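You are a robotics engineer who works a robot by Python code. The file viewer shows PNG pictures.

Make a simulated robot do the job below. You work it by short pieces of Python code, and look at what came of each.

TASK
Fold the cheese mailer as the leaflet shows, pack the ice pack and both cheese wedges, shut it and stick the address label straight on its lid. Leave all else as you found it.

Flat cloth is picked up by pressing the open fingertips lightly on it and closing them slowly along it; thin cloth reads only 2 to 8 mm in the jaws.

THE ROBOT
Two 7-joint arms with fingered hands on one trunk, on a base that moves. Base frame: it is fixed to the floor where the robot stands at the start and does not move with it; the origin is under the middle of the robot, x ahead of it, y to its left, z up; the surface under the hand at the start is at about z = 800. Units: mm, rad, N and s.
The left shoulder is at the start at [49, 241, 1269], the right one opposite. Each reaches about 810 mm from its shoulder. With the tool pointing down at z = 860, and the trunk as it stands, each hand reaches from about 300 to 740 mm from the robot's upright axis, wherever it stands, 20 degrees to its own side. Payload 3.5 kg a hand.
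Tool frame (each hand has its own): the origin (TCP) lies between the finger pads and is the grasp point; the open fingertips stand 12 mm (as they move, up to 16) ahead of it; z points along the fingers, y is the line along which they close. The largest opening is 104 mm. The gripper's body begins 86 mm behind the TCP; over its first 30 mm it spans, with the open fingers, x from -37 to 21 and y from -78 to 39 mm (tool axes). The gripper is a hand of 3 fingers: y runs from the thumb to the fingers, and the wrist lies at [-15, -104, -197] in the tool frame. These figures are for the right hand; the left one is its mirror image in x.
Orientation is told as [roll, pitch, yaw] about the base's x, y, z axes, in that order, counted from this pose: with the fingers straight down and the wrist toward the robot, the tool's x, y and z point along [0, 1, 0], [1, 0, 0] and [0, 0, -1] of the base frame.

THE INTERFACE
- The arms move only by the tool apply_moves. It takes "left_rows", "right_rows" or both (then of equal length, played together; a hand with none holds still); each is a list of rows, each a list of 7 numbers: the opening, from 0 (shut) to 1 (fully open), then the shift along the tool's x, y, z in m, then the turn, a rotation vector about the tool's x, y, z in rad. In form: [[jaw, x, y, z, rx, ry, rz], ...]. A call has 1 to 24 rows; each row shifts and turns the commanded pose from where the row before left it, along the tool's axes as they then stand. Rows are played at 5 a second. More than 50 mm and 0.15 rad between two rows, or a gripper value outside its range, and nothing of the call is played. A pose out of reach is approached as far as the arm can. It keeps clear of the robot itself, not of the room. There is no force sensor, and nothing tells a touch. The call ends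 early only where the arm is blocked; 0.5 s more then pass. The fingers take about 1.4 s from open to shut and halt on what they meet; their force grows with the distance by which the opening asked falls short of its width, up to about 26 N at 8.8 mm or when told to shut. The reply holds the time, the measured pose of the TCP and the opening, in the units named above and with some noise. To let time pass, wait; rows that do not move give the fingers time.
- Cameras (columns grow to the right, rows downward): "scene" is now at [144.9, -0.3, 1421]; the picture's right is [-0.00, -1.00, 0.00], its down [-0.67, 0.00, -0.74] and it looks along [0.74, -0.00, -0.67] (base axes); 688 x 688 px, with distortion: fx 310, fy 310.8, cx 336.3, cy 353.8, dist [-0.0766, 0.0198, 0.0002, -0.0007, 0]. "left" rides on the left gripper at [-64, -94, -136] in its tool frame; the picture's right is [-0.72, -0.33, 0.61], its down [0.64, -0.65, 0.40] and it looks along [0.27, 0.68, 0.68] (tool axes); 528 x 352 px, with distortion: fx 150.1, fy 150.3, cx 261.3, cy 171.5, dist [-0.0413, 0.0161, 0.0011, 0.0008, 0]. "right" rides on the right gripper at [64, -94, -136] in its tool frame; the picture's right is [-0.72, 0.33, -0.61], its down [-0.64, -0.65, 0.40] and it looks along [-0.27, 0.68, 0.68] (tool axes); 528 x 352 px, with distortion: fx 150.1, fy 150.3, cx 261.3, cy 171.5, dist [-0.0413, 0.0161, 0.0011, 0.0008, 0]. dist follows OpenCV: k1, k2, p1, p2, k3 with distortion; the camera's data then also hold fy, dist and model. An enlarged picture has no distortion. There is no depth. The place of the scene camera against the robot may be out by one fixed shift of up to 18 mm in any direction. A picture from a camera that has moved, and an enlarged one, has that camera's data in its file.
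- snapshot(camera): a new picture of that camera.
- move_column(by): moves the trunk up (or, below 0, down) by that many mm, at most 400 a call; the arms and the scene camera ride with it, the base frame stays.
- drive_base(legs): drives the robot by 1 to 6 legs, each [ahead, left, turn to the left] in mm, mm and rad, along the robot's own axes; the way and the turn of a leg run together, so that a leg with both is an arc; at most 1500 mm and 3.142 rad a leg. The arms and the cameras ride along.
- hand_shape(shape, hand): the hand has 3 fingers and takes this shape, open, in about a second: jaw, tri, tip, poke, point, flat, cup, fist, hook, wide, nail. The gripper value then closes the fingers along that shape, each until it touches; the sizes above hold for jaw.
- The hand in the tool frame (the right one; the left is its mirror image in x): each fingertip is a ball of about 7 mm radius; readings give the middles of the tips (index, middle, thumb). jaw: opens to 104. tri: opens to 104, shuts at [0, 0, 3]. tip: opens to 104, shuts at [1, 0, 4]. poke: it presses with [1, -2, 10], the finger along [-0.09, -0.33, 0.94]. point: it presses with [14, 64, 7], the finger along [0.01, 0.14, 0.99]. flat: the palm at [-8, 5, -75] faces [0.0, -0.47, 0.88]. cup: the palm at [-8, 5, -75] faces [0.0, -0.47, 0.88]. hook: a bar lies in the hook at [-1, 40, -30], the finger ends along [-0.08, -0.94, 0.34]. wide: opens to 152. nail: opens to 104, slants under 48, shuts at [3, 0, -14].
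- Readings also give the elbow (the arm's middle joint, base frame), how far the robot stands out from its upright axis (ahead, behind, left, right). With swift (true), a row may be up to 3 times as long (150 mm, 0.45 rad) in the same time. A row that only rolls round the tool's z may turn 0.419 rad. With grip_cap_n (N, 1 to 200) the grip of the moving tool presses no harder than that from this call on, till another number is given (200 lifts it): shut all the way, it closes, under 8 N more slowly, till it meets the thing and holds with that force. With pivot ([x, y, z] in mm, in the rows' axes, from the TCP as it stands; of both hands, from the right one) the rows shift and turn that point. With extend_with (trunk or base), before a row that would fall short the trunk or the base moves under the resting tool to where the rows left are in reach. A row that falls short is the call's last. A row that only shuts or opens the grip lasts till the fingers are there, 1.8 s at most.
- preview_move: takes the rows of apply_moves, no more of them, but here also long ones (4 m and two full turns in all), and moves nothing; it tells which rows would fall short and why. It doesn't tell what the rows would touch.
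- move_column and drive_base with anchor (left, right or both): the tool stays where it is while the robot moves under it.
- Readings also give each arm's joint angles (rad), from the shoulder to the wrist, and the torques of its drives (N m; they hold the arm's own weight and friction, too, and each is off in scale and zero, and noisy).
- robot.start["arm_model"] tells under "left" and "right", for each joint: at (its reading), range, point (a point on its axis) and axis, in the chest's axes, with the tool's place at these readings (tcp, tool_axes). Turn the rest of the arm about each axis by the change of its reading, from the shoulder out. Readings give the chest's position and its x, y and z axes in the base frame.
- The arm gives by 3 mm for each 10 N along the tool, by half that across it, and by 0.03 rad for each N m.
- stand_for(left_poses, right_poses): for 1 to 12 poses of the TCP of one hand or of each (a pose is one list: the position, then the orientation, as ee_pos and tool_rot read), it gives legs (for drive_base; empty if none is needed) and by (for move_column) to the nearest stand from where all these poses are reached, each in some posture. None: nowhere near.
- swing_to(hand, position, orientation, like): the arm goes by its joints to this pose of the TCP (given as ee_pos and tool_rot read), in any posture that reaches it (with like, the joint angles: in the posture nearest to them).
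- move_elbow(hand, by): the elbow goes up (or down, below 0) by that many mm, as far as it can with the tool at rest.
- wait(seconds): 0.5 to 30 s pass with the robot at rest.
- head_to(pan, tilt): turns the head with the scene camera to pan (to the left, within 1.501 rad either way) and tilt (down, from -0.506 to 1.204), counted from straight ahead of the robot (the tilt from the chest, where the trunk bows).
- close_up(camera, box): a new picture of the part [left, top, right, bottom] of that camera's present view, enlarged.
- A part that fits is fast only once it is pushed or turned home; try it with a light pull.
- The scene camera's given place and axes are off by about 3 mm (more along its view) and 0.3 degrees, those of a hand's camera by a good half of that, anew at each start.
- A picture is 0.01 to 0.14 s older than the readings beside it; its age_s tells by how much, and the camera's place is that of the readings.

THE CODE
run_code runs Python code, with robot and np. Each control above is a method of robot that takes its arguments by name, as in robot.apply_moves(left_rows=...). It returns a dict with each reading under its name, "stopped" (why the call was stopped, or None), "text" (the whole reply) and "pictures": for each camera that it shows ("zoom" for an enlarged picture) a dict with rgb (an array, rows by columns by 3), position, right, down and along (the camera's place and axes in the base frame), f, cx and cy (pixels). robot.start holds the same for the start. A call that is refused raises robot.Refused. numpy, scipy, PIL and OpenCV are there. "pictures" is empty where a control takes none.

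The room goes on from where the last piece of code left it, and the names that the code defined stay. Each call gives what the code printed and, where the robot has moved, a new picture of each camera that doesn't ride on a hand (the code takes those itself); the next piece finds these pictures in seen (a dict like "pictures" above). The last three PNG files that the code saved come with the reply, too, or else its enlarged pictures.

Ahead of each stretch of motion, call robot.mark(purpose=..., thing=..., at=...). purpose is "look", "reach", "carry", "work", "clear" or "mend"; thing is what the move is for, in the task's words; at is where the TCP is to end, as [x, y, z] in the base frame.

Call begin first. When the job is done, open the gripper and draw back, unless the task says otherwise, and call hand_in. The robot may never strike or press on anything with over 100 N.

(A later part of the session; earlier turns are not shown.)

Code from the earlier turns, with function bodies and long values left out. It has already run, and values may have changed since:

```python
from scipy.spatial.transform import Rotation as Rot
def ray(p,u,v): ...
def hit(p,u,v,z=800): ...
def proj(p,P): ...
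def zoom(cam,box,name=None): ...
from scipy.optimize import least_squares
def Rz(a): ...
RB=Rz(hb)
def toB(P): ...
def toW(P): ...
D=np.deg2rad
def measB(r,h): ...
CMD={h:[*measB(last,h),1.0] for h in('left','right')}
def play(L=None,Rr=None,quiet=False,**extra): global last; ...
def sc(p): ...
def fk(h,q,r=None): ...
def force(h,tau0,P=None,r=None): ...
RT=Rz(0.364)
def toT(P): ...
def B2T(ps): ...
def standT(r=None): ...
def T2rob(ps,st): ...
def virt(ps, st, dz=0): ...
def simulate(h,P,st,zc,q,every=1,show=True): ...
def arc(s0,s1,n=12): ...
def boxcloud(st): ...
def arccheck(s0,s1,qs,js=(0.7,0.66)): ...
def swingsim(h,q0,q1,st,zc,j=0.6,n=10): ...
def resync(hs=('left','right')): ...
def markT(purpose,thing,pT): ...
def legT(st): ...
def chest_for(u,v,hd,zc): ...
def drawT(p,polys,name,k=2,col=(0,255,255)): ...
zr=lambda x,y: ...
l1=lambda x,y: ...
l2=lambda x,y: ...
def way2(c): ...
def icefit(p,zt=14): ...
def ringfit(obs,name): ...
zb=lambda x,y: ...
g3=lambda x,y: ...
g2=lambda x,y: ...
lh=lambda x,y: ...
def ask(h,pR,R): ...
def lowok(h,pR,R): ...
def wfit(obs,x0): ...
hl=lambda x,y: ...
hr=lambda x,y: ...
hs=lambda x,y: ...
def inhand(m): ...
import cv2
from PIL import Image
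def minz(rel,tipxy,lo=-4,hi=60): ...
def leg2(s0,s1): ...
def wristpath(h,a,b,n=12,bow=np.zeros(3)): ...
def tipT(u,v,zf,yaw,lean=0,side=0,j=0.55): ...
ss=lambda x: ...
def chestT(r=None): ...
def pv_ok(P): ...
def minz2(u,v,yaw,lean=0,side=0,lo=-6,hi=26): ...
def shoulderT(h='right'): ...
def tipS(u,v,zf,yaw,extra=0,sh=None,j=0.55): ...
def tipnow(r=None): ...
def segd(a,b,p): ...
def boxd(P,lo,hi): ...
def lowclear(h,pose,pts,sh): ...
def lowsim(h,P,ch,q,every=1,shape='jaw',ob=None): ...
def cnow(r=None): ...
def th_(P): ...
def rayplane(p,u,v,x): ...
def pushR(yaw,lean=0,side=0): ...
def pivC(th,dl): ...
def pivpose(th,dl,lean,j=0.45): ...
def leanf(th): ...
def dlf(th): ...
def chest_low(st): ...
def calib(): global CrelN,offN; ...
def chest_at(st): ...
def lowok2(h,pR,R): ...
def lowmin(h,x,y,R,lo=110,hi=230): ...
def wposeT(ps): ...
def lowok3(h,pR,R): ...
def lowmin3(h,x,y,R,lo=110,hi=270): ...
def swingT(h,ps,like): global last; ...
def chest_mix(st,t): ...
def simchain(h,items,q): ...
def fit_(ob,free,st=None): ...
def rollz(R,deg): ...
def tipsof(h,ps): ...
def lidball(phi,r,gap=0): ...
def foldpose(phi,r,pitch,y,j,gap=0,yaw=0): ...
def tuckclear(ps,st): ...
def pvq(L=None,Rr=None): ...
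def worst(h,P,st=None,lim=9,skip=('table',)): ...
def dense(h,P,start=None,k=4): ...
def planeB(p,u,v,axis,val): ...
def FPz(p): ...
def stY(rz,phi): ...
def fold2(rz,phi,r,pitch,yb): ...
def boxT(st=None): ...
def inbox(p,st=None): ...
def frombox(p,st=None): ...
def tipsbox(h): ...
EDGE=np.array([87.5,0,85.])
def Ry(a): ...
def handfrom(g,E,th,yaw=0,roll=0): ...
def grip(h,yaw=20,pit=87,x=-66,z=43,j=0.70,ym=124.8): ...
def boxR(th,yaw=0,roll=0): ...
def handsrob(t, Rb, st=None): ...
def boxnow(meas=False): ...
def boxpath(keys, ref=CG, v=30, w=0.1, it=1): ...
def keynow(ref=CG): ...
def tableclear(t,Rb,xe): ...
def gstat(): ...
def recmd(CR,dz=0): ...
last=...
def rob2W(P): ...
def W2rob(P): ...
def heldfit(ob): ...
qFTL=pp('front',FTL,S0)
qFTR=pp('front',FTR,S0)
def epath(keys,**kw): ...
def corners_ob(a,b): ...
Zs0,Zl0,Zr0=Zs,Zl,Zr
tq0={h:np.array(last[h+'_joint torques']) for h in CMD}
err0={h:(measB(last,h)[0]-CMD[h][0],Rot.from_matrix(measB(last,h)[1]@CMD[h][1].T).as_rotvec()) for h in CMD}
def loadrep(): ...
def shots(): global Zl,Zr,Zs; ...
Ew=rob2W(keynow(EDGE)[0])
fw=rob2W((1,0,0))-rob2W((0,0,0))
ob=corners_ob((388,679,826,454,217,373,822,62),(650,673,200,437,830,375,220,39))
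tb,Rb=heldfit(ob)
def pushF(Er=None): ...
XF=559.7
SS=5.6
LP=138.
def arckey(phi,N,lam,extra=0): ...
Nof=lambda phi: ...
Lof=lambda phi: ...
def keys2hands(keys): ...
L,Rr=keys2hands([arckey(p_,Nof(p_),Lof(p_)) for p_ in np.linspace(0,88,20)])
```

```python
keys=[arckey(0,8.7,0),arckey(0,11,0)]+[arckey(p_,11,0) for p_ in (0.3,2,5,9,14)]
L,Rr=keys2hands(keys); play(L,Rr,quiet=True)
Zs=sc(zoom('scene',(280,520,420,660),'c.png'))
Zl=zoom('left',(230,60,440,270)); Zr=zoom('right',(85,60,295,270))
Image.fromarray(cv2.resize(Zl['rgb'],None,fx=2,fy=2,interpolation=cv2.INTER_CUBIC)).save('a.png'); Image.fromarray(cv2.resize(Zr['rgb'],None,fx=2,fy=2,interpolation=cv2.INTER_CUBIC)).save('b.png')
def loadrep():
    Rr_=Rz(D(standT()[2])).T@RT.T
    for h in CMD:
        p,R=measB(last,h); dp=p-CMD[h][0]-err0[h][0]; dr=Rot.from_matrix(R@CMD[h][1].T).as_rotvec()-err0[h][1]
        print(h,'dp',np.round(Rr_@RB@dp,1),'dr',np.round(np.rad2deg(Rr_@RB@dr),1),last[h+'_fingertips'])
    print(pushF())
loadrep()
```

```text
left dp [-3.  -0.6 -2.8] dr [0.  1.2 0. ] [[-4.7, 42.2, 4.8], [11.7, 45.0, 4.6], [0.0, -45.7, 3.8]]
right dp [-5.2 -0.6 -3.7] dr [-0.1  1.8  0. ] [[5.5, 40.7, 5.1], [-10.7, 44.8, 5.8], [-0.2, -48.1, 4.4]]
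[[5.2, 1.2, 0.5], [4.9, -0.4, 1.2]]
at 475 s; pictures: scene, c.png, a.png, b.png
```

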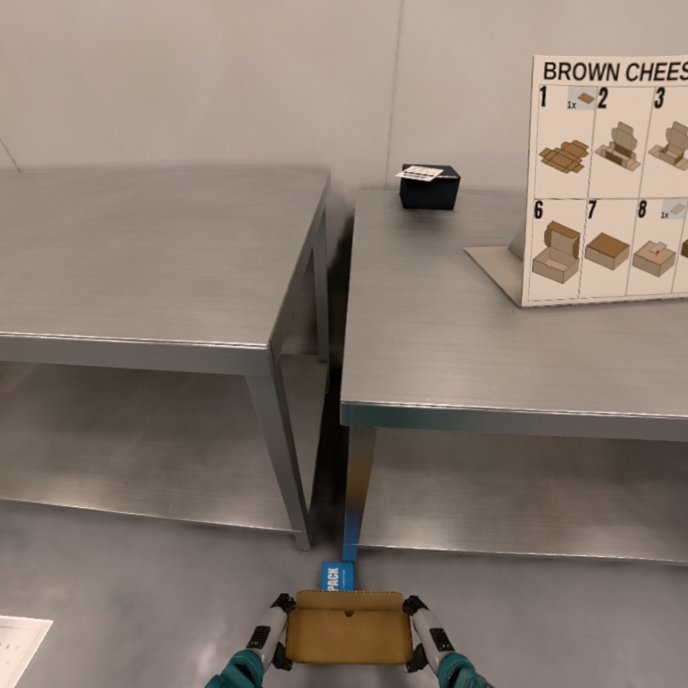

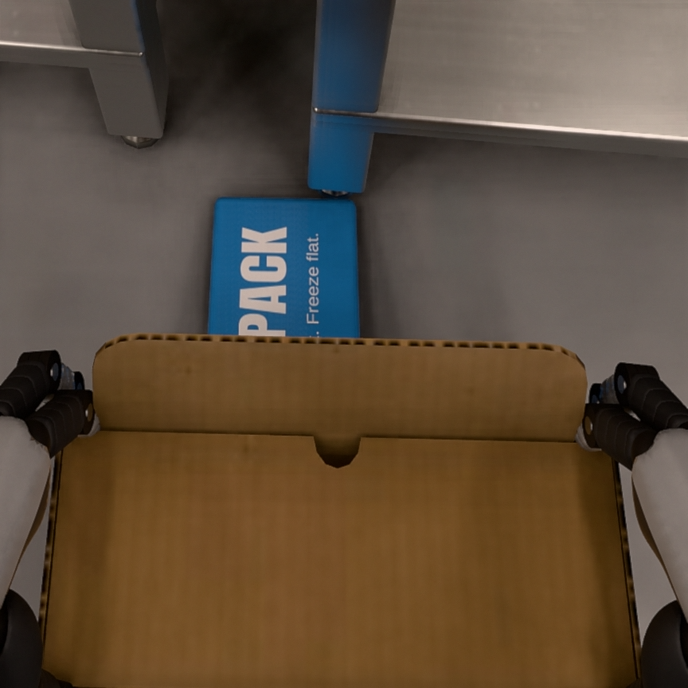

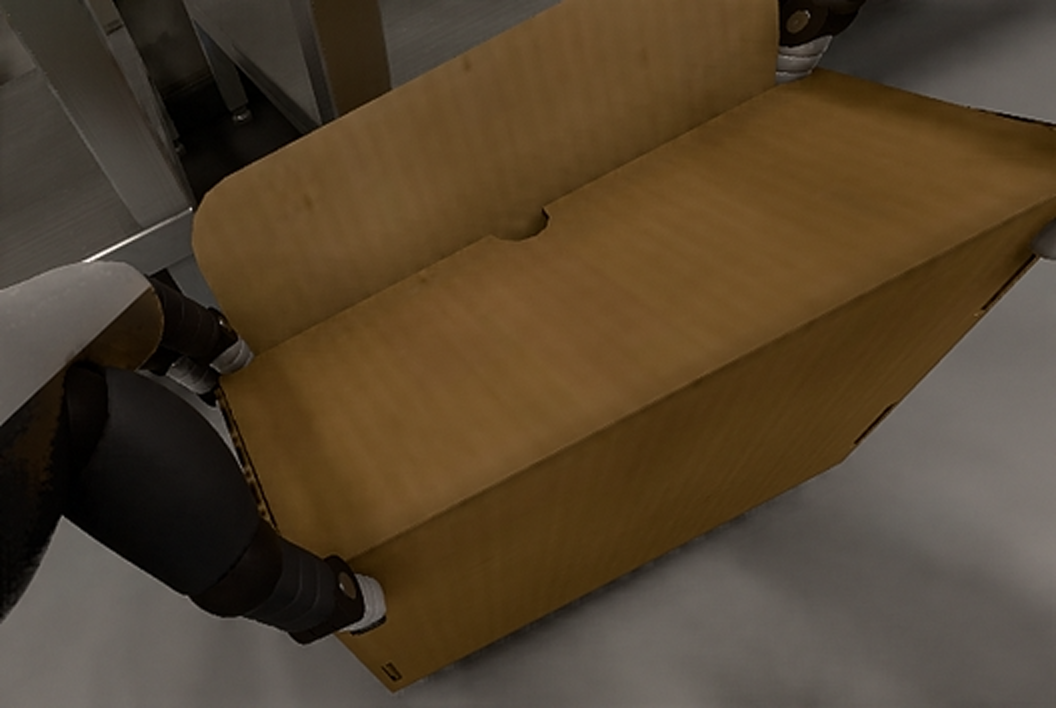

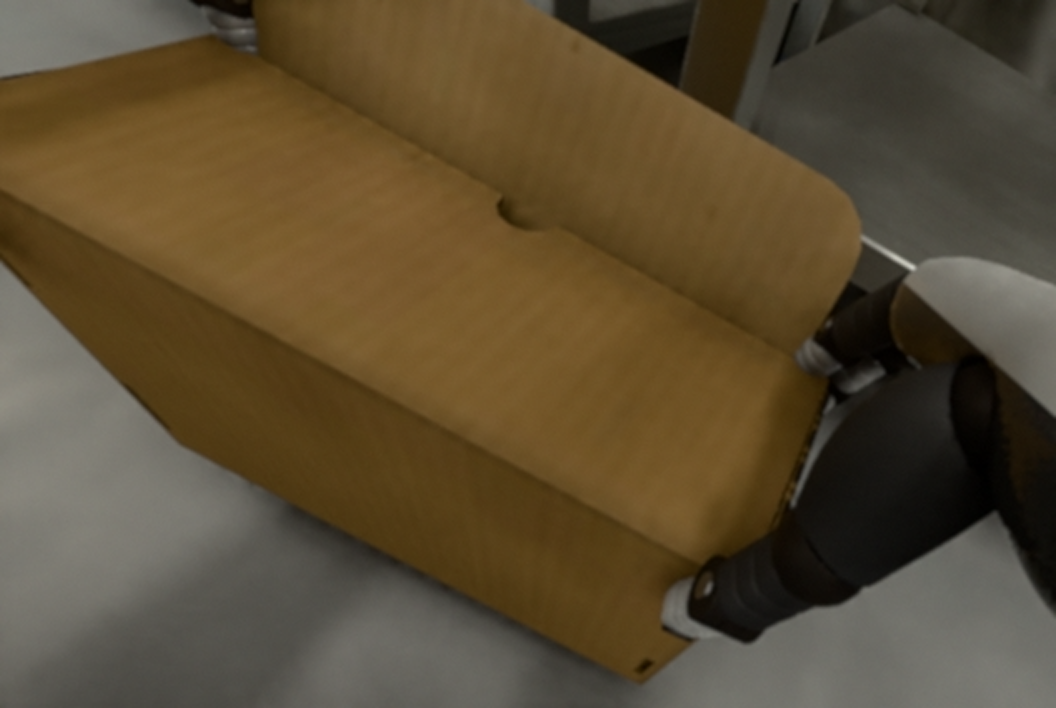

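```python
def arcrep(ob):
    tb,Rb=heldfit(ob); E=tb+Rb@EDGE; th=Rot.from_matrix(Rb).as_euler('ZXY',degrees=True)
    f=least_squares(lambda x:[XF-x[1]*np.cos(x[0])-(14-SS)*np.sin(x[0])-E[0],x[1]*np.sin(x[0])+SS*np.cos(x[0])-E[2]],[0.5,138])
    print('angles',np.round(th,1),'phi',round(np.rad2deg(f.x[0]),1),'length',round(f.x[1],1))
ob=corners_ob((394,694,842,463,219,380,820,69),(641,684,180,443,828,378,212,37)); arcrep(ob)
```

```text
d [-13.3  -1.4   2. ] [ 1.17  5.33 -0.45] edge [421.5 -15.3  34.5] cmd [442.6 -15.   40.6] res [2.3 1.3 1.9 1.7 1.8 2.2 1.9 1.2]
angles [-0.7  0.5 90.8] phi 12.0 length 139.5
at 475 s; pictures: none, as the robot has not moved
```

```python
keys=[arckey(p_,Nof(p_),Lof(p_)) for p_ in (18,23,28,33,38,42,44)]
L,Rr=keys2hands(keys); play(L,Rr,quiet=True); shots(); loadrep()
```

```text
left dp [-1.2  0.1 -0.2] dr [0.  0.9 0.1] [[-6.1, 43.2, 4.7], [13.1, 46.0, 5.1], [0.6, -46.8, 3.0]]
right dp [-4.6  0.4 -1.7] dr [ 0.1  1.6 -0.2] [[4.8, 41.7, 4.9], [-11.3, 45.3, 5.2], [-0.2, -48.1, 4.4]]
[[0.8, 5.0, 6.7], [2.4, -5.4, 6.8]]
at 477 s; pictures: scene, c.png, a.png, b.png
```

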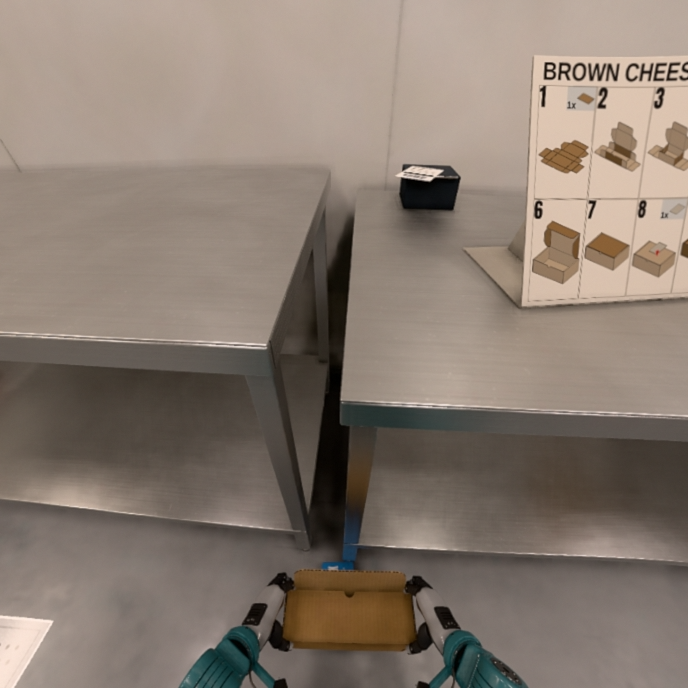

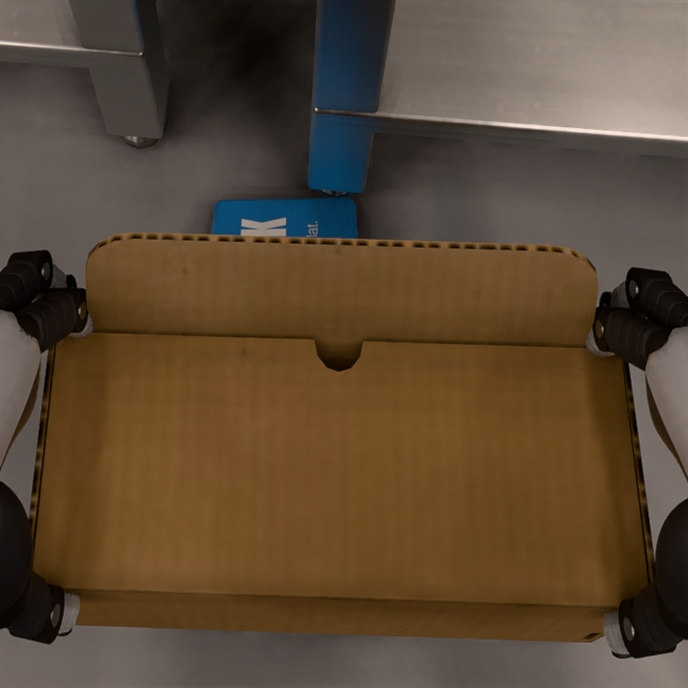

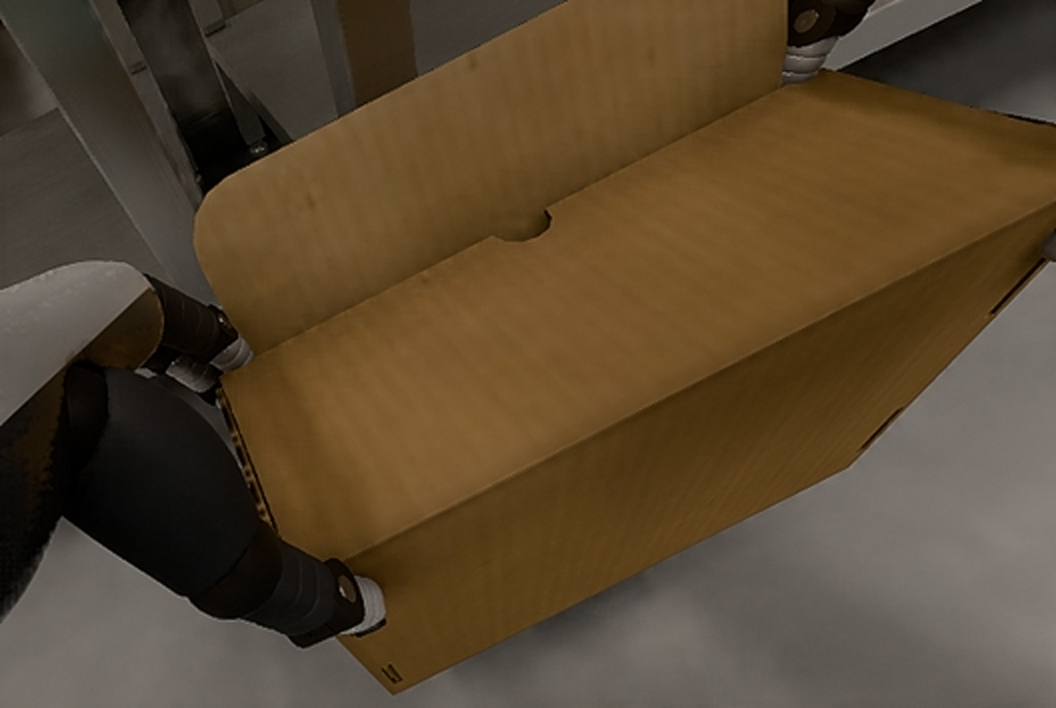

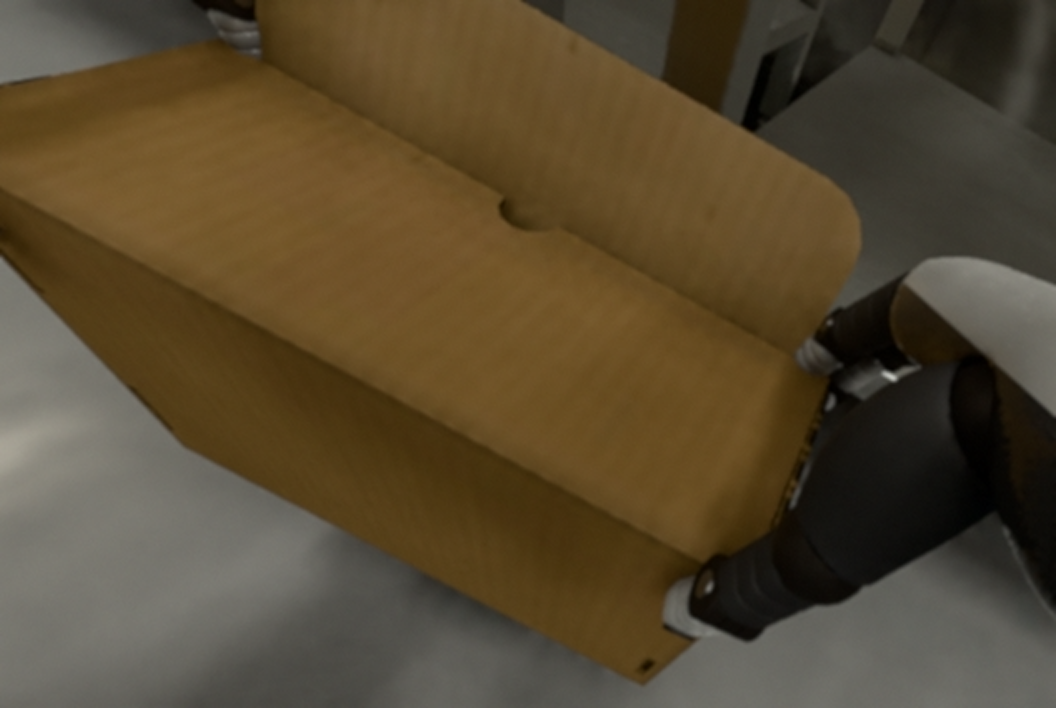

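```python
ob=corners_ob((395,696,848,468,219,381,828,69),(644,685,186,447,828,378,217,40)); arcrep(ob)
print([(np.round(t+R@EDGE,1),np.round(Rot.from_matrix(R).as_euler('ZXY',degrees=True),1)) for t,R in boxnow(True)])
# tilt of the pack from its print: the K's top stroke lay at row 230 when flat
K0=W2rob(hit(Zs,264,230,14)); d0=XF-K0[0]; print(np.round(K0,1))
for phi in (0,12,30,35,40,45,50):
    f=D(phi); Pk=np.array([XF-d0*np.cos(f),K0[1],14*np.cos(f)+d0*np.sin(f)]); print(phi,np.round(proj(Zs,rob2W(Pk)[None])[0],1),np.round(proj(Zs,rob2W([XF,K0[1],14*np.cos(f)])[None])[0],1))
```

```text
d [-11.   -1.5   5. ] [ 0.99  5.15 -0.8 ] edge [446.7 -16.2  93.3] cmd [465.4 -15.   96.1] res [2.  0.3 1.3 0.8 1.3 0.8 0.7 1.2]
angles [-1.1  0.3 91.5] phi 39.6 length 139.6
[(array([460.8, -16. ,  95.6]), array([-0. , -1. , 87.4])), (array([458.4, -19.2,  92.4]), array([-1.8, -0.4, 87.7]))]
[541.9  20.4  14. ]
0 [264.  229.9] [264.3 196. ]
12 [264.  227.8] [264.3 196.2]
30 [264.  222.5] [264.3 196.8]
35 [264.  220.7] [264.3 197.1]
40 [264.  218.6] [264.3 197.4]
45 [264.  216.5] [264.3 197.7]
50 [264.  214.2] [264.3 198.1]
at 477 s; pictures: none, as the robot has not moved
```

```python
keys=[arckey(p_,Nof(p_),Lof(p_)) for p_ in (48,53,58,63,68,72,74)]
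L,Rr=keys2hands(keys); play(L,Rr,quiet=True); shots(); loadrep()
```

```text
left dp [-2.4  0.2  1.3] dr [-0.1  1.   0. ] [[-4.4, 44.3, 4.8], [11.6, 43.1, 4.8], [-0.7, -49.1, 3.8]]
right dp [-5.8  1.1  0.9] dr [ 0.3  2.7 -0.3] [[5.6, 44.6, 5.1], [-11.0, 43.0, 5.5], [-0.4, -48.9, 4.6]]
[[3.5, 3.8, 2.3], [6.1, -2.4, 0.1]]
at 478 s; pictures: scene, c.png, a.png, b.png
```

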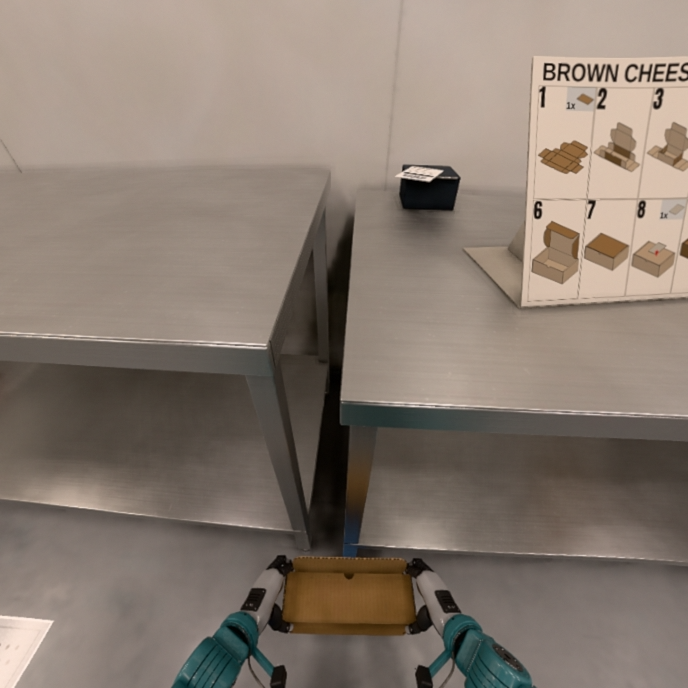

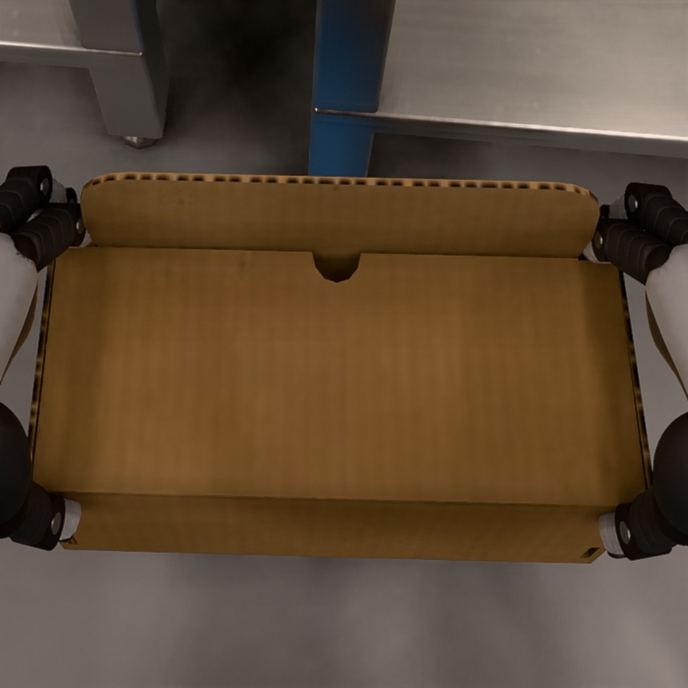

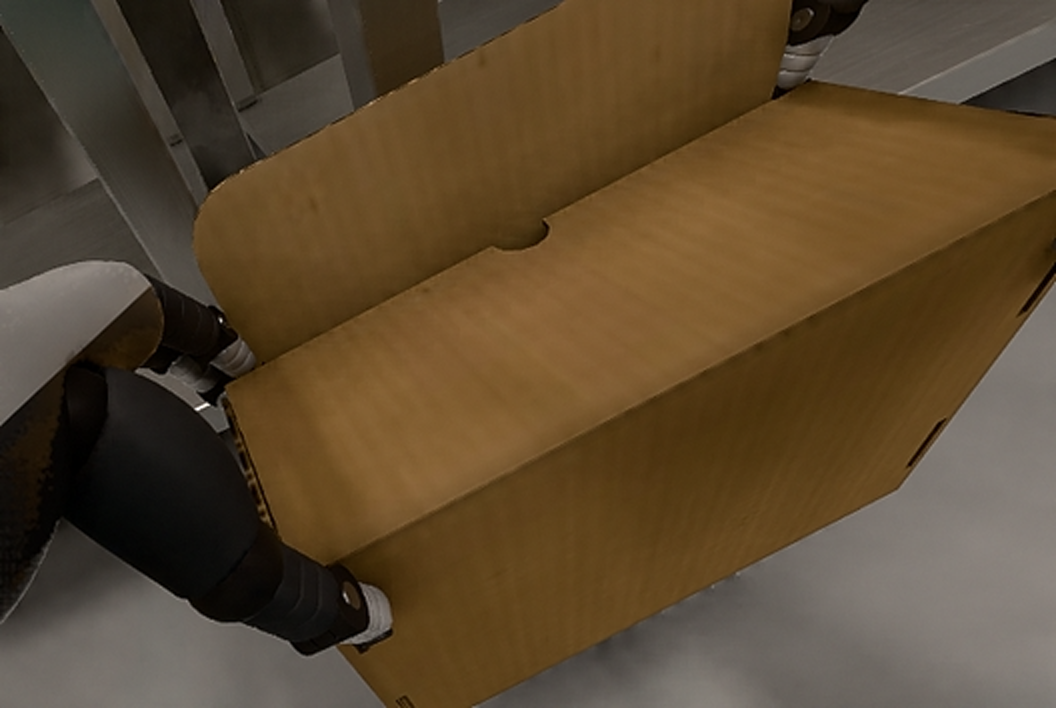

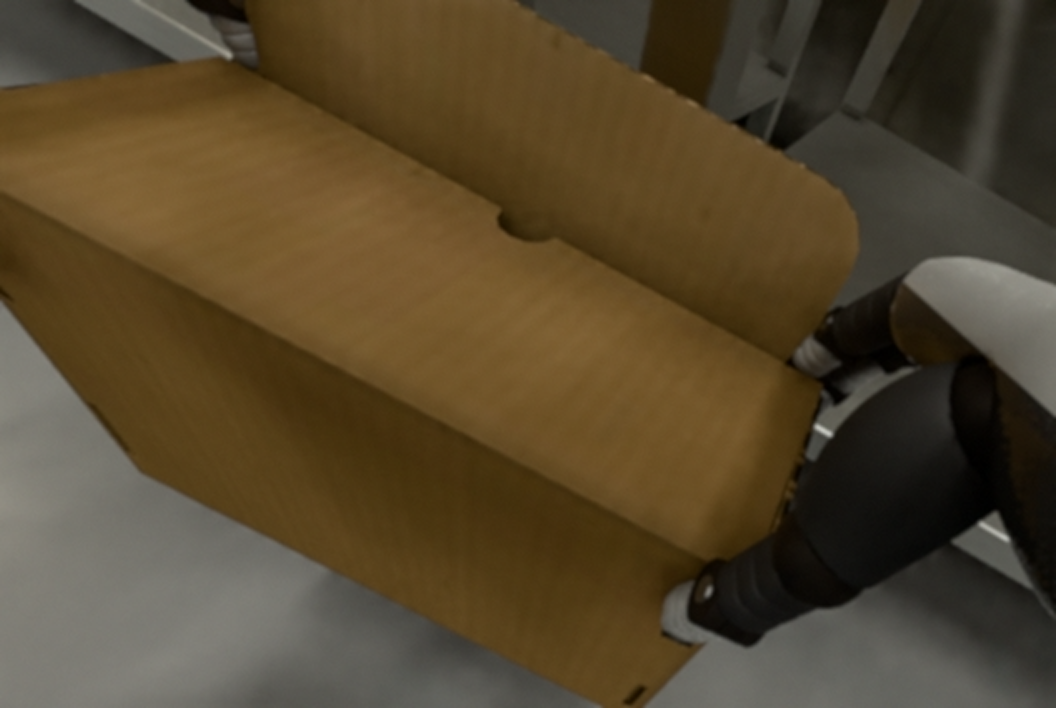

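```python
ob=[((Zl,900/2,490/2),(86,-129.5,0)),((Zl,225/2,389/2),qFTL),((Zl,810/2,80/2),qFTR),
    ((Zr,140/2,470/2),(86,129.5,0)),((Zr,822/2,385/2),qFTR),((Zr,228/2,58/2),qFTL),
    ((Zs,55,247),qFTL),((Zs,620,265),qFTR),((Zs,62,549),(86,129.5,0)),((Zs,592,563),(86,-129.5,0))]
arcrep(ob); arcrep(ob[:6])
print([(np.round(t+R@EDGE,1),np.round(Rot.from_matrix(R).as_euler('ZXY',degrees=True),1)) for t,R in boxnow(True)]); print(np.round(np.r_[keynow(EDGE)[0],keynow(EDGE)[1:]],1))
for h in CMD: print(np.round(np.array(last[h+'_joint torques'])-tq0[h],2),last[h+'_finger_gap'])
```

```text
d [-21.7   0.6   9.2] [ 0.73 11.98 -1.13] edge [472.5 -15.1 116.7] cmd [511.5 -15.  126.3] res [0.9 3.  0.8 1.  2.  2.6 1.8 1.6 0.9 1.4]
angles [-1.4 -0.  92.5] phi 54.7 length 139.0
d [-21.4   0.6   9.3] [ 0.6  12.45 -1.34] edge [472.1 -15.6 116.2] cmd [511.5 -15.  126.3] res [0.1 3.3 0.3 1.2 2.  1.6]
angles [-1.6 -0.2 93. ] phi 54.4 length 138.8
[(array([505.6, -16.1, 127.2]), array([-0.1, -1.1, 81.6])), (array([500.6, -18.5, 123.9]), array([-1.9, -0.2, 83.1]))]
[511.5 -15.  126.3  80.6  -0.3  -0.6]
[ 4.24  2.56  2.21  1.74 -0.34  0.82 -0.21] 78.7
[ 5.76  2.33  2.99  0.7  -1.06  0.09 -0.67] 84.9
at 478 s; pictures: none, as the robot has not moved
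```

```python
def rot2(v,a):  # turn in the sense of growing theta (edge goes back and down)
    return np.array([v[0]*np.cos(a)+v[1]*np.sin(a),-v[0]*np.sin(a)+v[1]*np.cos(a)])
CE=np.array([43,-155.5]); WC=np.array([97,-190.]); cf,cw,ka=2.8e-5,0.87e-5,6.0
def mom(r,F): return r[1]*F[0]-r[0]*F[1]
def Eof(phi,Lp=139):
    f=D(phi); return np.array([XF-Lp*np.cos(f)-(14-SS)*np.sin(f),Lp*np.sin(f)+SS*np.cos(f)])
def cmdfor(E,thr,phi,N,pl,off):
    F=N*np.array([-np.cos(D(phi)),np.sin(D(phi))]); ce=rot2(CE,D(thr-90)); C=E-ce
    thh=D(thr-90)-pl-cf*mom(ce,F); wc=rot2(WC,thh); W=C-wc
    thc=thh-cw*mom(wc+ce,F); Cc=W-F/ka+rot2(WC,thc)-off
    return Cc+rot2(CE,thc),90+np.rad2deg(thc)
def calibrate(E,thr,phi,N):
    k=keynow(EDGE); f=least_squares(lambda x:(lambda r:np.r_[r[0]-k[0][[0,2]],r[1]-k[1]])(cmdfor(E,thr,phi,N,x[0]/100,x[1:])),[10,0,0]); return f.x[0]/100,f.x[1:]
for N0 in (22,30,40):
    pl,off=calibrate(np.array([472.3,116.5]),92.7,54.6,N0); print(N0,round(np.rad2deg(pl),1),np.round(off,1),[np.round(np.r_[cmdfor(Eof(p_),t_,p_,n_,pl,off)],1).tolist() for p_,t_,n_ in ((60,90,18),(70,86,16),(80,82,10))])
```

```text
22 9.3 [-2.7 -0.3] [[515.3, 131.7, 79.4], [528.8, 138.9, 77.2], [548.0, 144.8, 74.1]]
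30 8.2 [-1.2 -0.9] [[511.3, 131.1, 80.4], [524.7, 138.2, 78.3], [543.9, 143.9, 75.1]]
40 6.9 [ 0.8 -1.5] [[506.2, 130.3, 81.7], [519.6, 137.4, 79.6], [538.8, 142.9, 76.4]]
at 478 s; pictures: none, as the robot has not moved
```

```python
pl,off=calibrate(np.array([472.3,116.5]),92.7,54.6,32)
def key2(phi,thr,N,dE=(0,0)):
    Ec,tc=cmdfor(Eof(phi)+np.array(dE),thr,phi,N,pl,off); return (np.array([Ec[0],-15,Ec[1]]),tc,-0.3,-0.6)
keys=[key2(*a) for a in ((56,92,27),(58,91,22),(61,90,19),(64.5,88.5,18),(68,87,17))]
print([np.round(np.r_[k[0][[0,2]],k[1]],1).tolist() for k in keys])
L,Rr=keys2hands(keys); play(L,Rr,quiet=True)
def shots():
    global Zs,Zl,Zr
    Zs=sc(zoom('scene',(275,510,425,660),'c.png'))
    Zl=zoom('left',(215,60,470,300)); Zr=zoom('right',(55,60,310,300))
    Image.fromarray(cv2.resize(Zl['rgb'],None,fx=2,fy=2,interpolation=cv2.INTER_CUBIC)).save('a.png'); Image.fromarray(cv2.resize(Zr['rgb'],None,fx=2,fy=2,interpolation=cv2.INTER_CUBIC)).save('b.png')
shots(); loadrep()
for h in CMD: print(np.round(np.array(last[h+'_joint torques'])-tq0[h],2),last[h+'_finger_gap'])
```

```text
[[510.0, 127.3, 80.9], [509.5, 129.0, 80.9], [512.0, 131.7, 80.8], [516.1, 134.4, 80.0], [520.8, 136.8, 79.2]]
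left dp [-2.1 -0.4  1.5] dr [-0.2  0.7  0. ] [[-5.9, 44.3, 5.2], [11.2, 44.1, 4.1], [0.0, -48.4, 2.8]]
right dp [-4.   1.1  1.3] dr [ 0.5  1.9 -0.5] [[5.4, 44.7, 5.6], [-10.9, 44.2, 6.4], [-0.4, -48.9, 4.6]]
[[2.7, 3.7, 1.3], [3.7, -3.4, 0.7]]
[ 3.88  3.55  1.47  0.87 -0.17  0.22 -0.14] 77.6
[ 4.47  3.44  1.89 -0.11 -0.76 -0.38 -0.67] 85.0
at 480 s; pictures: scene, c.png, a.png, b.png
```

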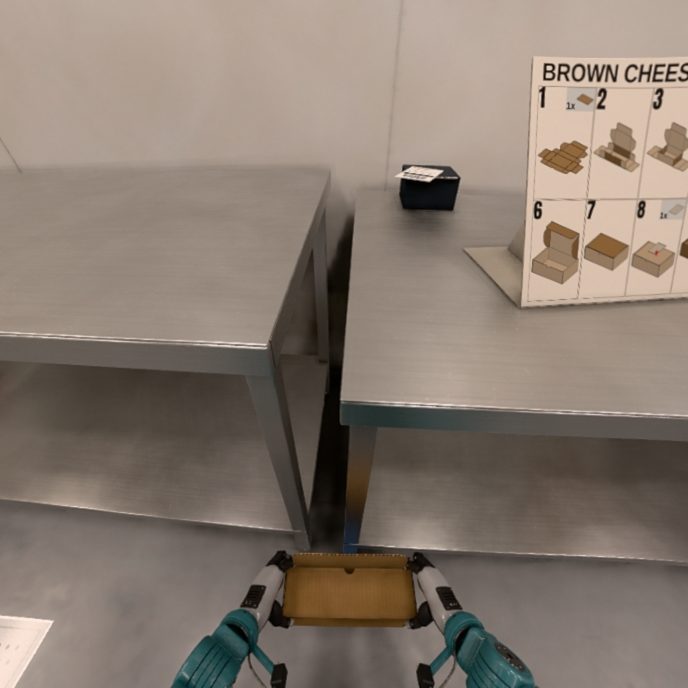

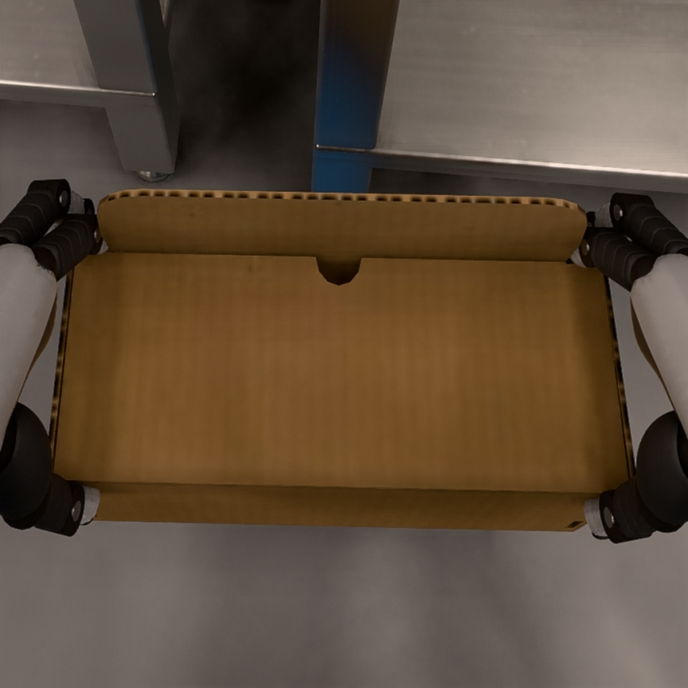

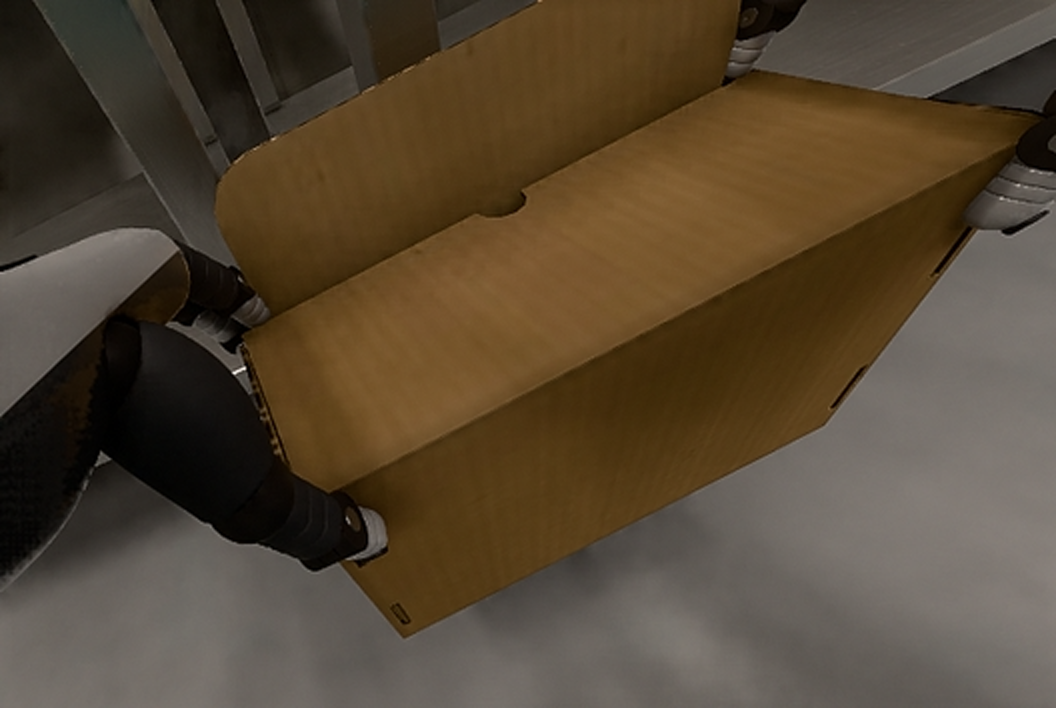

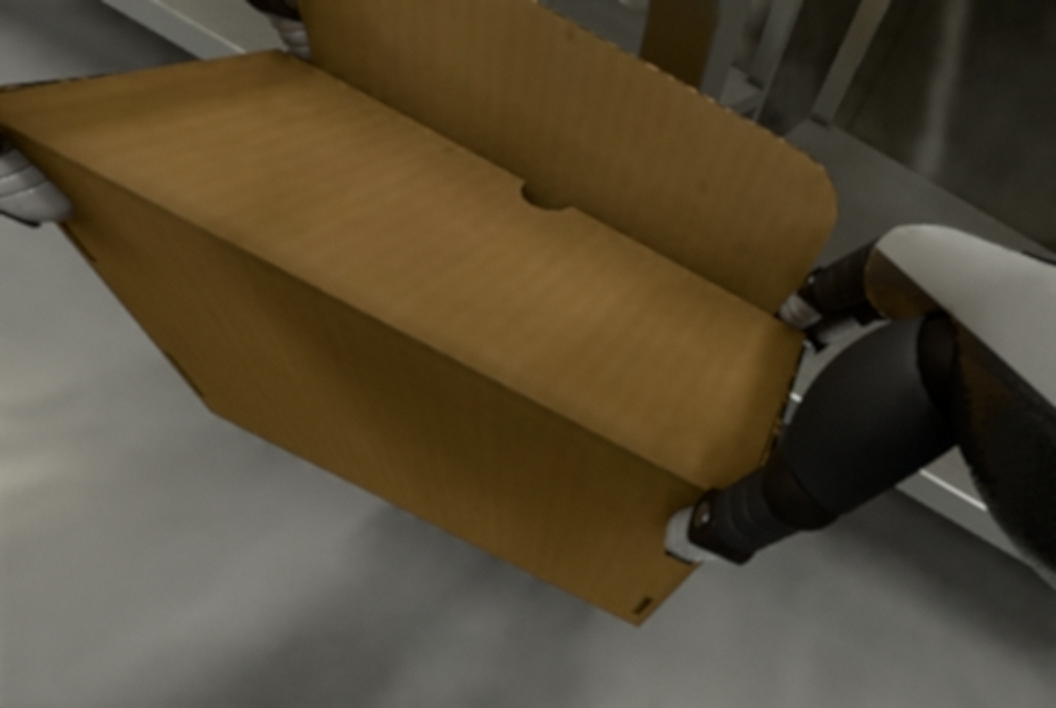

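```python
ob=corners_ob((406,639,826,425,243,338,751,70),(639,626,210,411,805,335,277,49))
arcrep(ob)
ob+=[((Zs,77,252),qFTL),((Zs,604,267),qFTR),((Zs,576,532),(86,-129.5,0))]; arcrep(ob)
```

```text
d [-19.   -1.8   9.5] [ 1.08 11.22 -0.15] edge [486.4 -15.5 128.2] cmd [520.9 -15.  136.8] res [2.  1.3 2.9 0.7 1.2 2.4 1.5 1.6]
angles [-0.4  0.4 90.4] phi 62.3 length 141.8
d [-19.2  -1.2   9.5] [ 0.99 11.03 -0.38] edge [486.5 -15.5 128.4] cmd [520.9 -15.  136.8] res [2.6 1.  2.7 1.3 1.3 2.  1.8 1.6 1.  1.5 0.9]
angles [-0.6  0.3 90.2] phi 62.4 length 142.0
at 480 s; pictures: none, as the robot has not moved
```

```python
def packpts(phi,y0=-37,y1=52):
    f=D(phi); a=np.array([-np.cos(f),0,np.sin(f)]); n=np.array([np.sin(f),0,np.cos(f)]); b=np.array([XF-14*np.sin(f),0,0])
    return [[b+[0,y0,0]+n*s,b+[0,y1,0]+n*s,b+[0,y1,0]+138*a+n*s,b+[0,y0,0]+138*a+n*s] for s in (0,14)]
def drawR(p,polys,name,k=2,g=0.6):
    q=dict(p); q['rgb']=(255*(p['rgb']/255.)**g).astype(np.uint8); drawT(q,[toT(rob2W(np.array(x))) for x in polys],name,k)
drawR(Zl,packpts(0),'a.png'); drawR(Zr,packpts(0),'b.png')
```

```text
at 480 s; pictures: a.png, b.png
```

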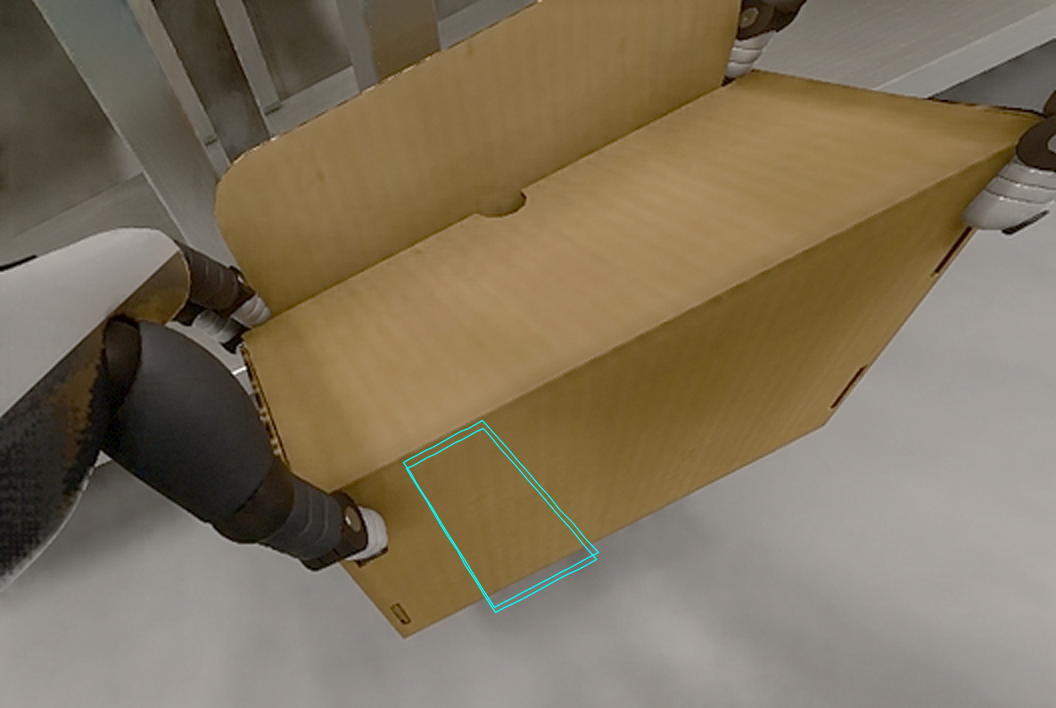

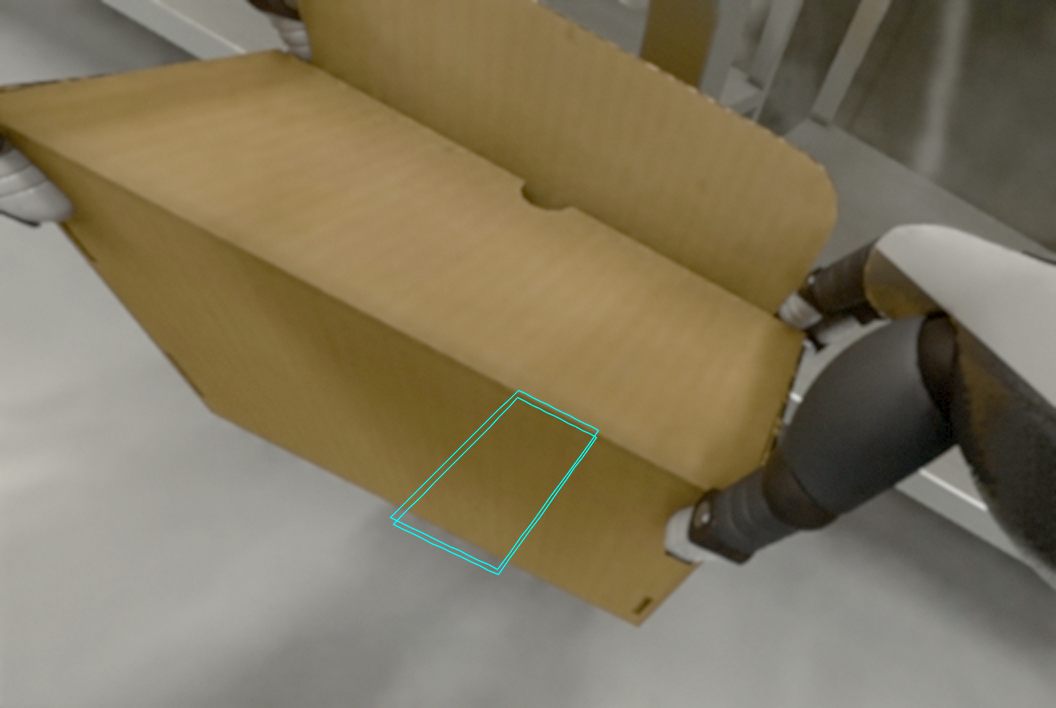

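```python
def fitW(ob,t0,R0):
    def res(x):
        Rb=Rot.from_rotvec(x[3:]/100).as_matrix()@R0; out=[]
        for (p,u,v),q in ob:
            o,d=ray(p,u,v); w=rob2W(t0+x[:3]+Rb@np.array(q,float))-o; out+=list(w-d*(w@d))
        return out
    x=least_squares(res,np.zeros(6)).x; return t0+x[:3],Rot.from_rotvec(x[3:]/100).as_matrix()@R0
def tri2(*obs):
    A=np.zeros((3,3)); b=np.zeros(3)
    for p,u,v in obs:
        o,d=ray(p,u,v); M=np.eye(3)-np.outer(d,d); A+=M; b+=M@o
    return np.linalg.solve(A,b)
t1,R1=fitW(corners_ob((406,639,826,425,243,338,751,70),(639,626,210,411,805,335,277,49)),*boxnow()[0])
a,b=Zl,Zr; Zl,Zr=Zl0,Zr0
t0_,R0_=fitW(corners_ob((387,667,815,443,214,368,820,54),(657,664,212,435,832,375,215,40)),np.array([317,-15,100.]),Ry(90)); Zl,Zr=a,b
for nm,(pl_,pr_,t_,R_),pts in (('unloaded',(Zl0,Zr0,t0_,R0_),[((467,48),(572,42)),((542,197),(553,225)),((488,224),(500,193))]),('now',(Zl,Zr,t1,R1),[((521,45),(575,33)),((521,190),(572,207)),((478,213),(524,181))])):
    print(nm,[np.round((W2rob(tri2((pl_,l[0]/2,l[1]/2),(pr_,r[0]/2,r[1]/2)))-t_)@R_,1).tolist() for l,r in pts])
Image.fromarray(np.hstack([cv2.resize((255*(x['rgb'][:130,170:330]/255.)**0.6).astype(np.uint8),None,fx=3,fy=3,interpolation=cv2.INTER_CUBIC) for x in (Zl0,Zl)])).save('a.png')
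Image.fromarray(np.hstack([cv2.resize((255*(x['rgb'][:130,220:380]/255.)**0.6).astype(np.uint8),None,fx=3,fy=3,interpolation=cv2.INTER_CUBIC) for x in (Zr0,Zr)])).save('b.png')
```

```text
unloaded [[-140.6, 2.6, 107.9], [-90.3, -9.7, 81.0], [-90.6, 12.5, 81.6]]
now [[-153.4, -7.9, 76.4], [-90.2, -11.5, 81.9], [-91.1, 10.6, 80.6]]
at 480 s; pictures: a.png, b.png
```

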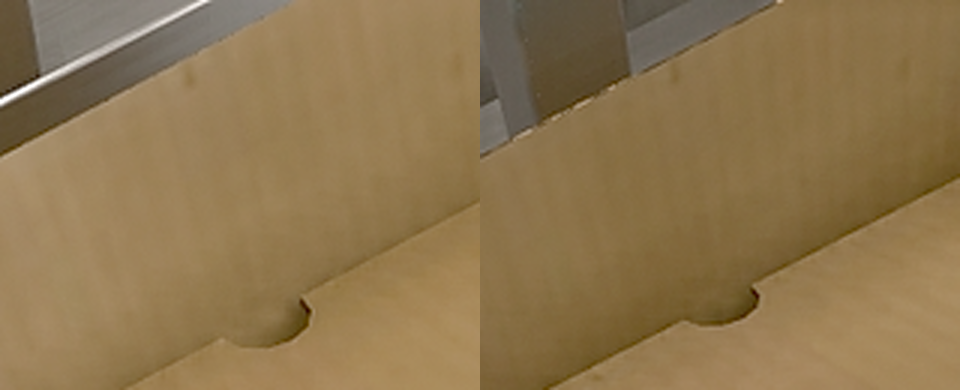

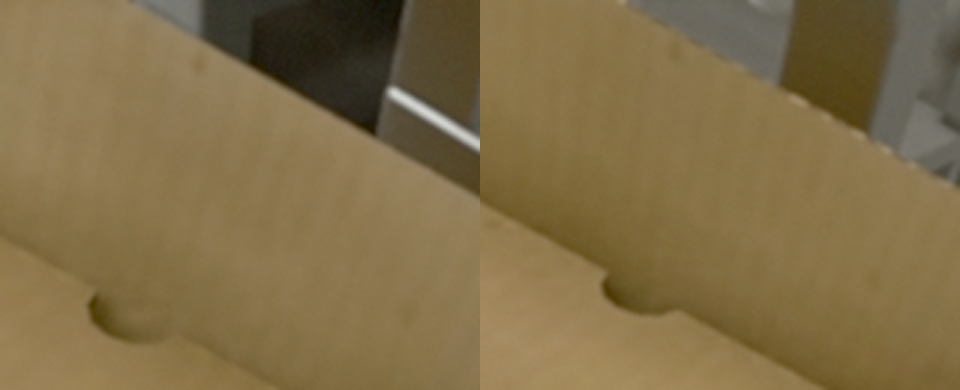

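```python
for nm,(pl_,pr_,t_,R_),pts in (('unloaded',(Zl0,Zr0,t0_,R0_),[((465,52),(573,41))]),('now',(Zl,Zr,t1,R1),[((470,48),(571,32))])):
    q=[(W2rob(tri2((pl_,l[0]/2,l[1]/2),(pr_,r[0]/2,r[1]/2)))-t_)@R_ for l,r in pts][0]; print(nm,np.round(q,1),round(np.hypot(q[0]+88,q[2]-82),1))
for h in CMD:
    p,R=measB(last,h); tips=W2rob(toW(np.array(last[h+'_fingertips'])@R.T+p)); print(h,np.round((tips-t1)@R1,1).tolist())
```

```text
unloaded [-140.     3.   108.7] 58.5
now [-152.2    1.3   90.1] 64.7
left [[-70.3, 108.5, 86.0], [-65.3, 124.9, 86.6], [-58.2, 115.6, -5.9]]
right [[-71.7, -110.2, 85.6], [-65.7, -125.4, 85.6], [-60.1, -115.1, -7.3]]
at 480 s; pictures: none, as the robot has not moved
```

```python
pl,off=calibrate(np.array([486.5,128.3]),90.3,62.4,11); print(np.rad2deg(pl),off)
def key2(phi,thr,N,Lp=142):
    Ec,tc=cmdfor(Eof(phi,Lp),thr,phi,N,pl,off); return (np.array([Ec[0],-15,Ec[1]]),tc,-0.3,-0.6)
plan=[(63,88.5,14),(64,86,16),(65.5,82.5,16),(67,79,16),(69,75.5,16),(71,72.5,15),(73,71,14)]
keys=[key2(*a) for a in plan]; more=[key2(*a) for a in ((77,71,12),(81,72,8),(85,74,5),(89,76,2))]
print([np.round(np.r_[k[0][[0,2]],k[1]],1).tolist() for k in keys+more])
L,Rr=keys2hands(keys+more); print(pvq(L,Rr))
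for h,P in (('left',L),('right',Rr)): lowsim(h,[B2T(x) for x in P],chestT(),last[h+'_joint angles'],every=6)
```

```text
10.530843077801245 [-4.37  0.93]
[[521.5, 137.6, 77.5], [521.8, 138.5, 75.3], [522.2, 140.0, 72.4], [522.7, 141.1, 69.5], [524.3, 142.1, 66.7], [526.8, 143.4, 64.1], [530.5, 144.8, 62.8], [539.8, 147.4, 62.8], [551.4, 151.4, 63.2], [563.4, 154.0, 64.6], [575.9, 156.1, 66.0]]
every row is in reach
0 [ 0.13  0.15 -0.39  1.42 -0.19 -0.16  0.66] 0.0 el [-437.  243.  608.] {}
6 [ 0.07 -0.02 -0.18  1.14 -0.29  0.39  0.46] 0.0 el [-449.  196.  611.] {}
10 [ 0.16  0.04 -0.26  1.25 -0.26  0.15  0.55] 0.0 el [-426.  213.  604.] {'nleg': ('mtip', 55)}
0 [ 0.16  0.32 -0.51  1.47 -0.59 -0.21  1.23] 0.0 el [-381. -351.  615.] {}
6 [ 0.04 -0.08  0.02  1.19 -0.74  0.44  0.79] 0.0 el [-424. -249.  615.] {}
10 [ 0.12  0.04 -0.16  1.29 -0.74  0.17  0.99] 0.0 el [-397. -280.  607.] {}
at 480 s; pictures: scene
```

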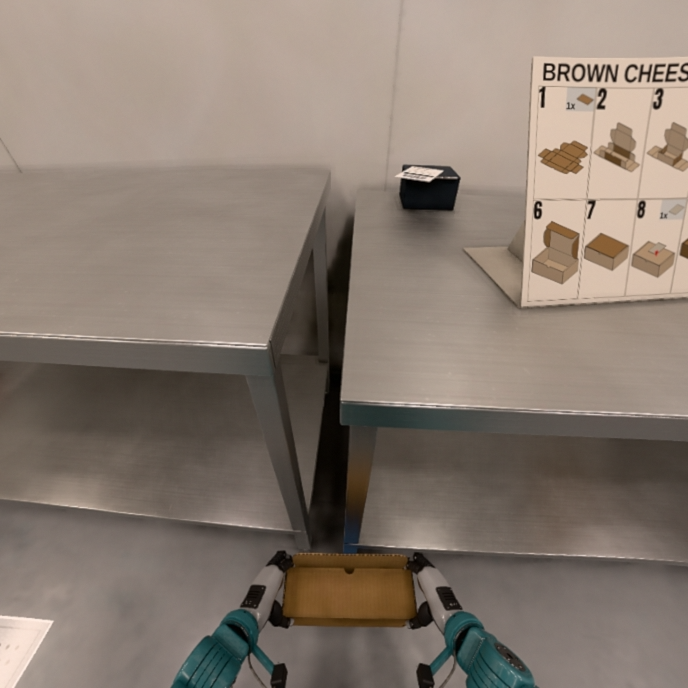

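```python
plan=[(63,88.5,14,141.7),(64,86,16,141.3),(65.5,82.5,16,140.8),(67,79,16,140.4),(69,75.5,16,140)]
L,Rr=keys2hands([key2(*a) for a in plan]); play(L,Rr,quiet=True); shots(); loadrep()
for h in CMD: print(np.round(np.array(last[h+'_joint torques'])-tq0[h],2),last[h+'_finger_gap'])
```

```text
left dp [ 0.4 -0.4  3.1] dr [-0.4 -0.1 -0. ] [[-5.7, 45.8, 3.7], [10.4, 45.8, 4.6], [-1.2, -47.3, 3.1]]
right dp [-3.3 -0.8  6.8] dr [ 0.5 -0.3  0.5] [[4.6, 44.1, 4.6], [-11.1, 45.2, 3.7], [0.8, -47.9, 3.9]]
[[1.3, 1.3, -3.5], [4.6, 2.3, -9.8]]
[ 0.48  2.67  0.68 -1.49 -0.27 -1.02 -0.19] 79.2
[ 0.42  0.53  0.48 -3.11 -0.54 -1.88 -0.17] 84.2
at 482 s; pictures: scene, c.png, a.png, b.png
```

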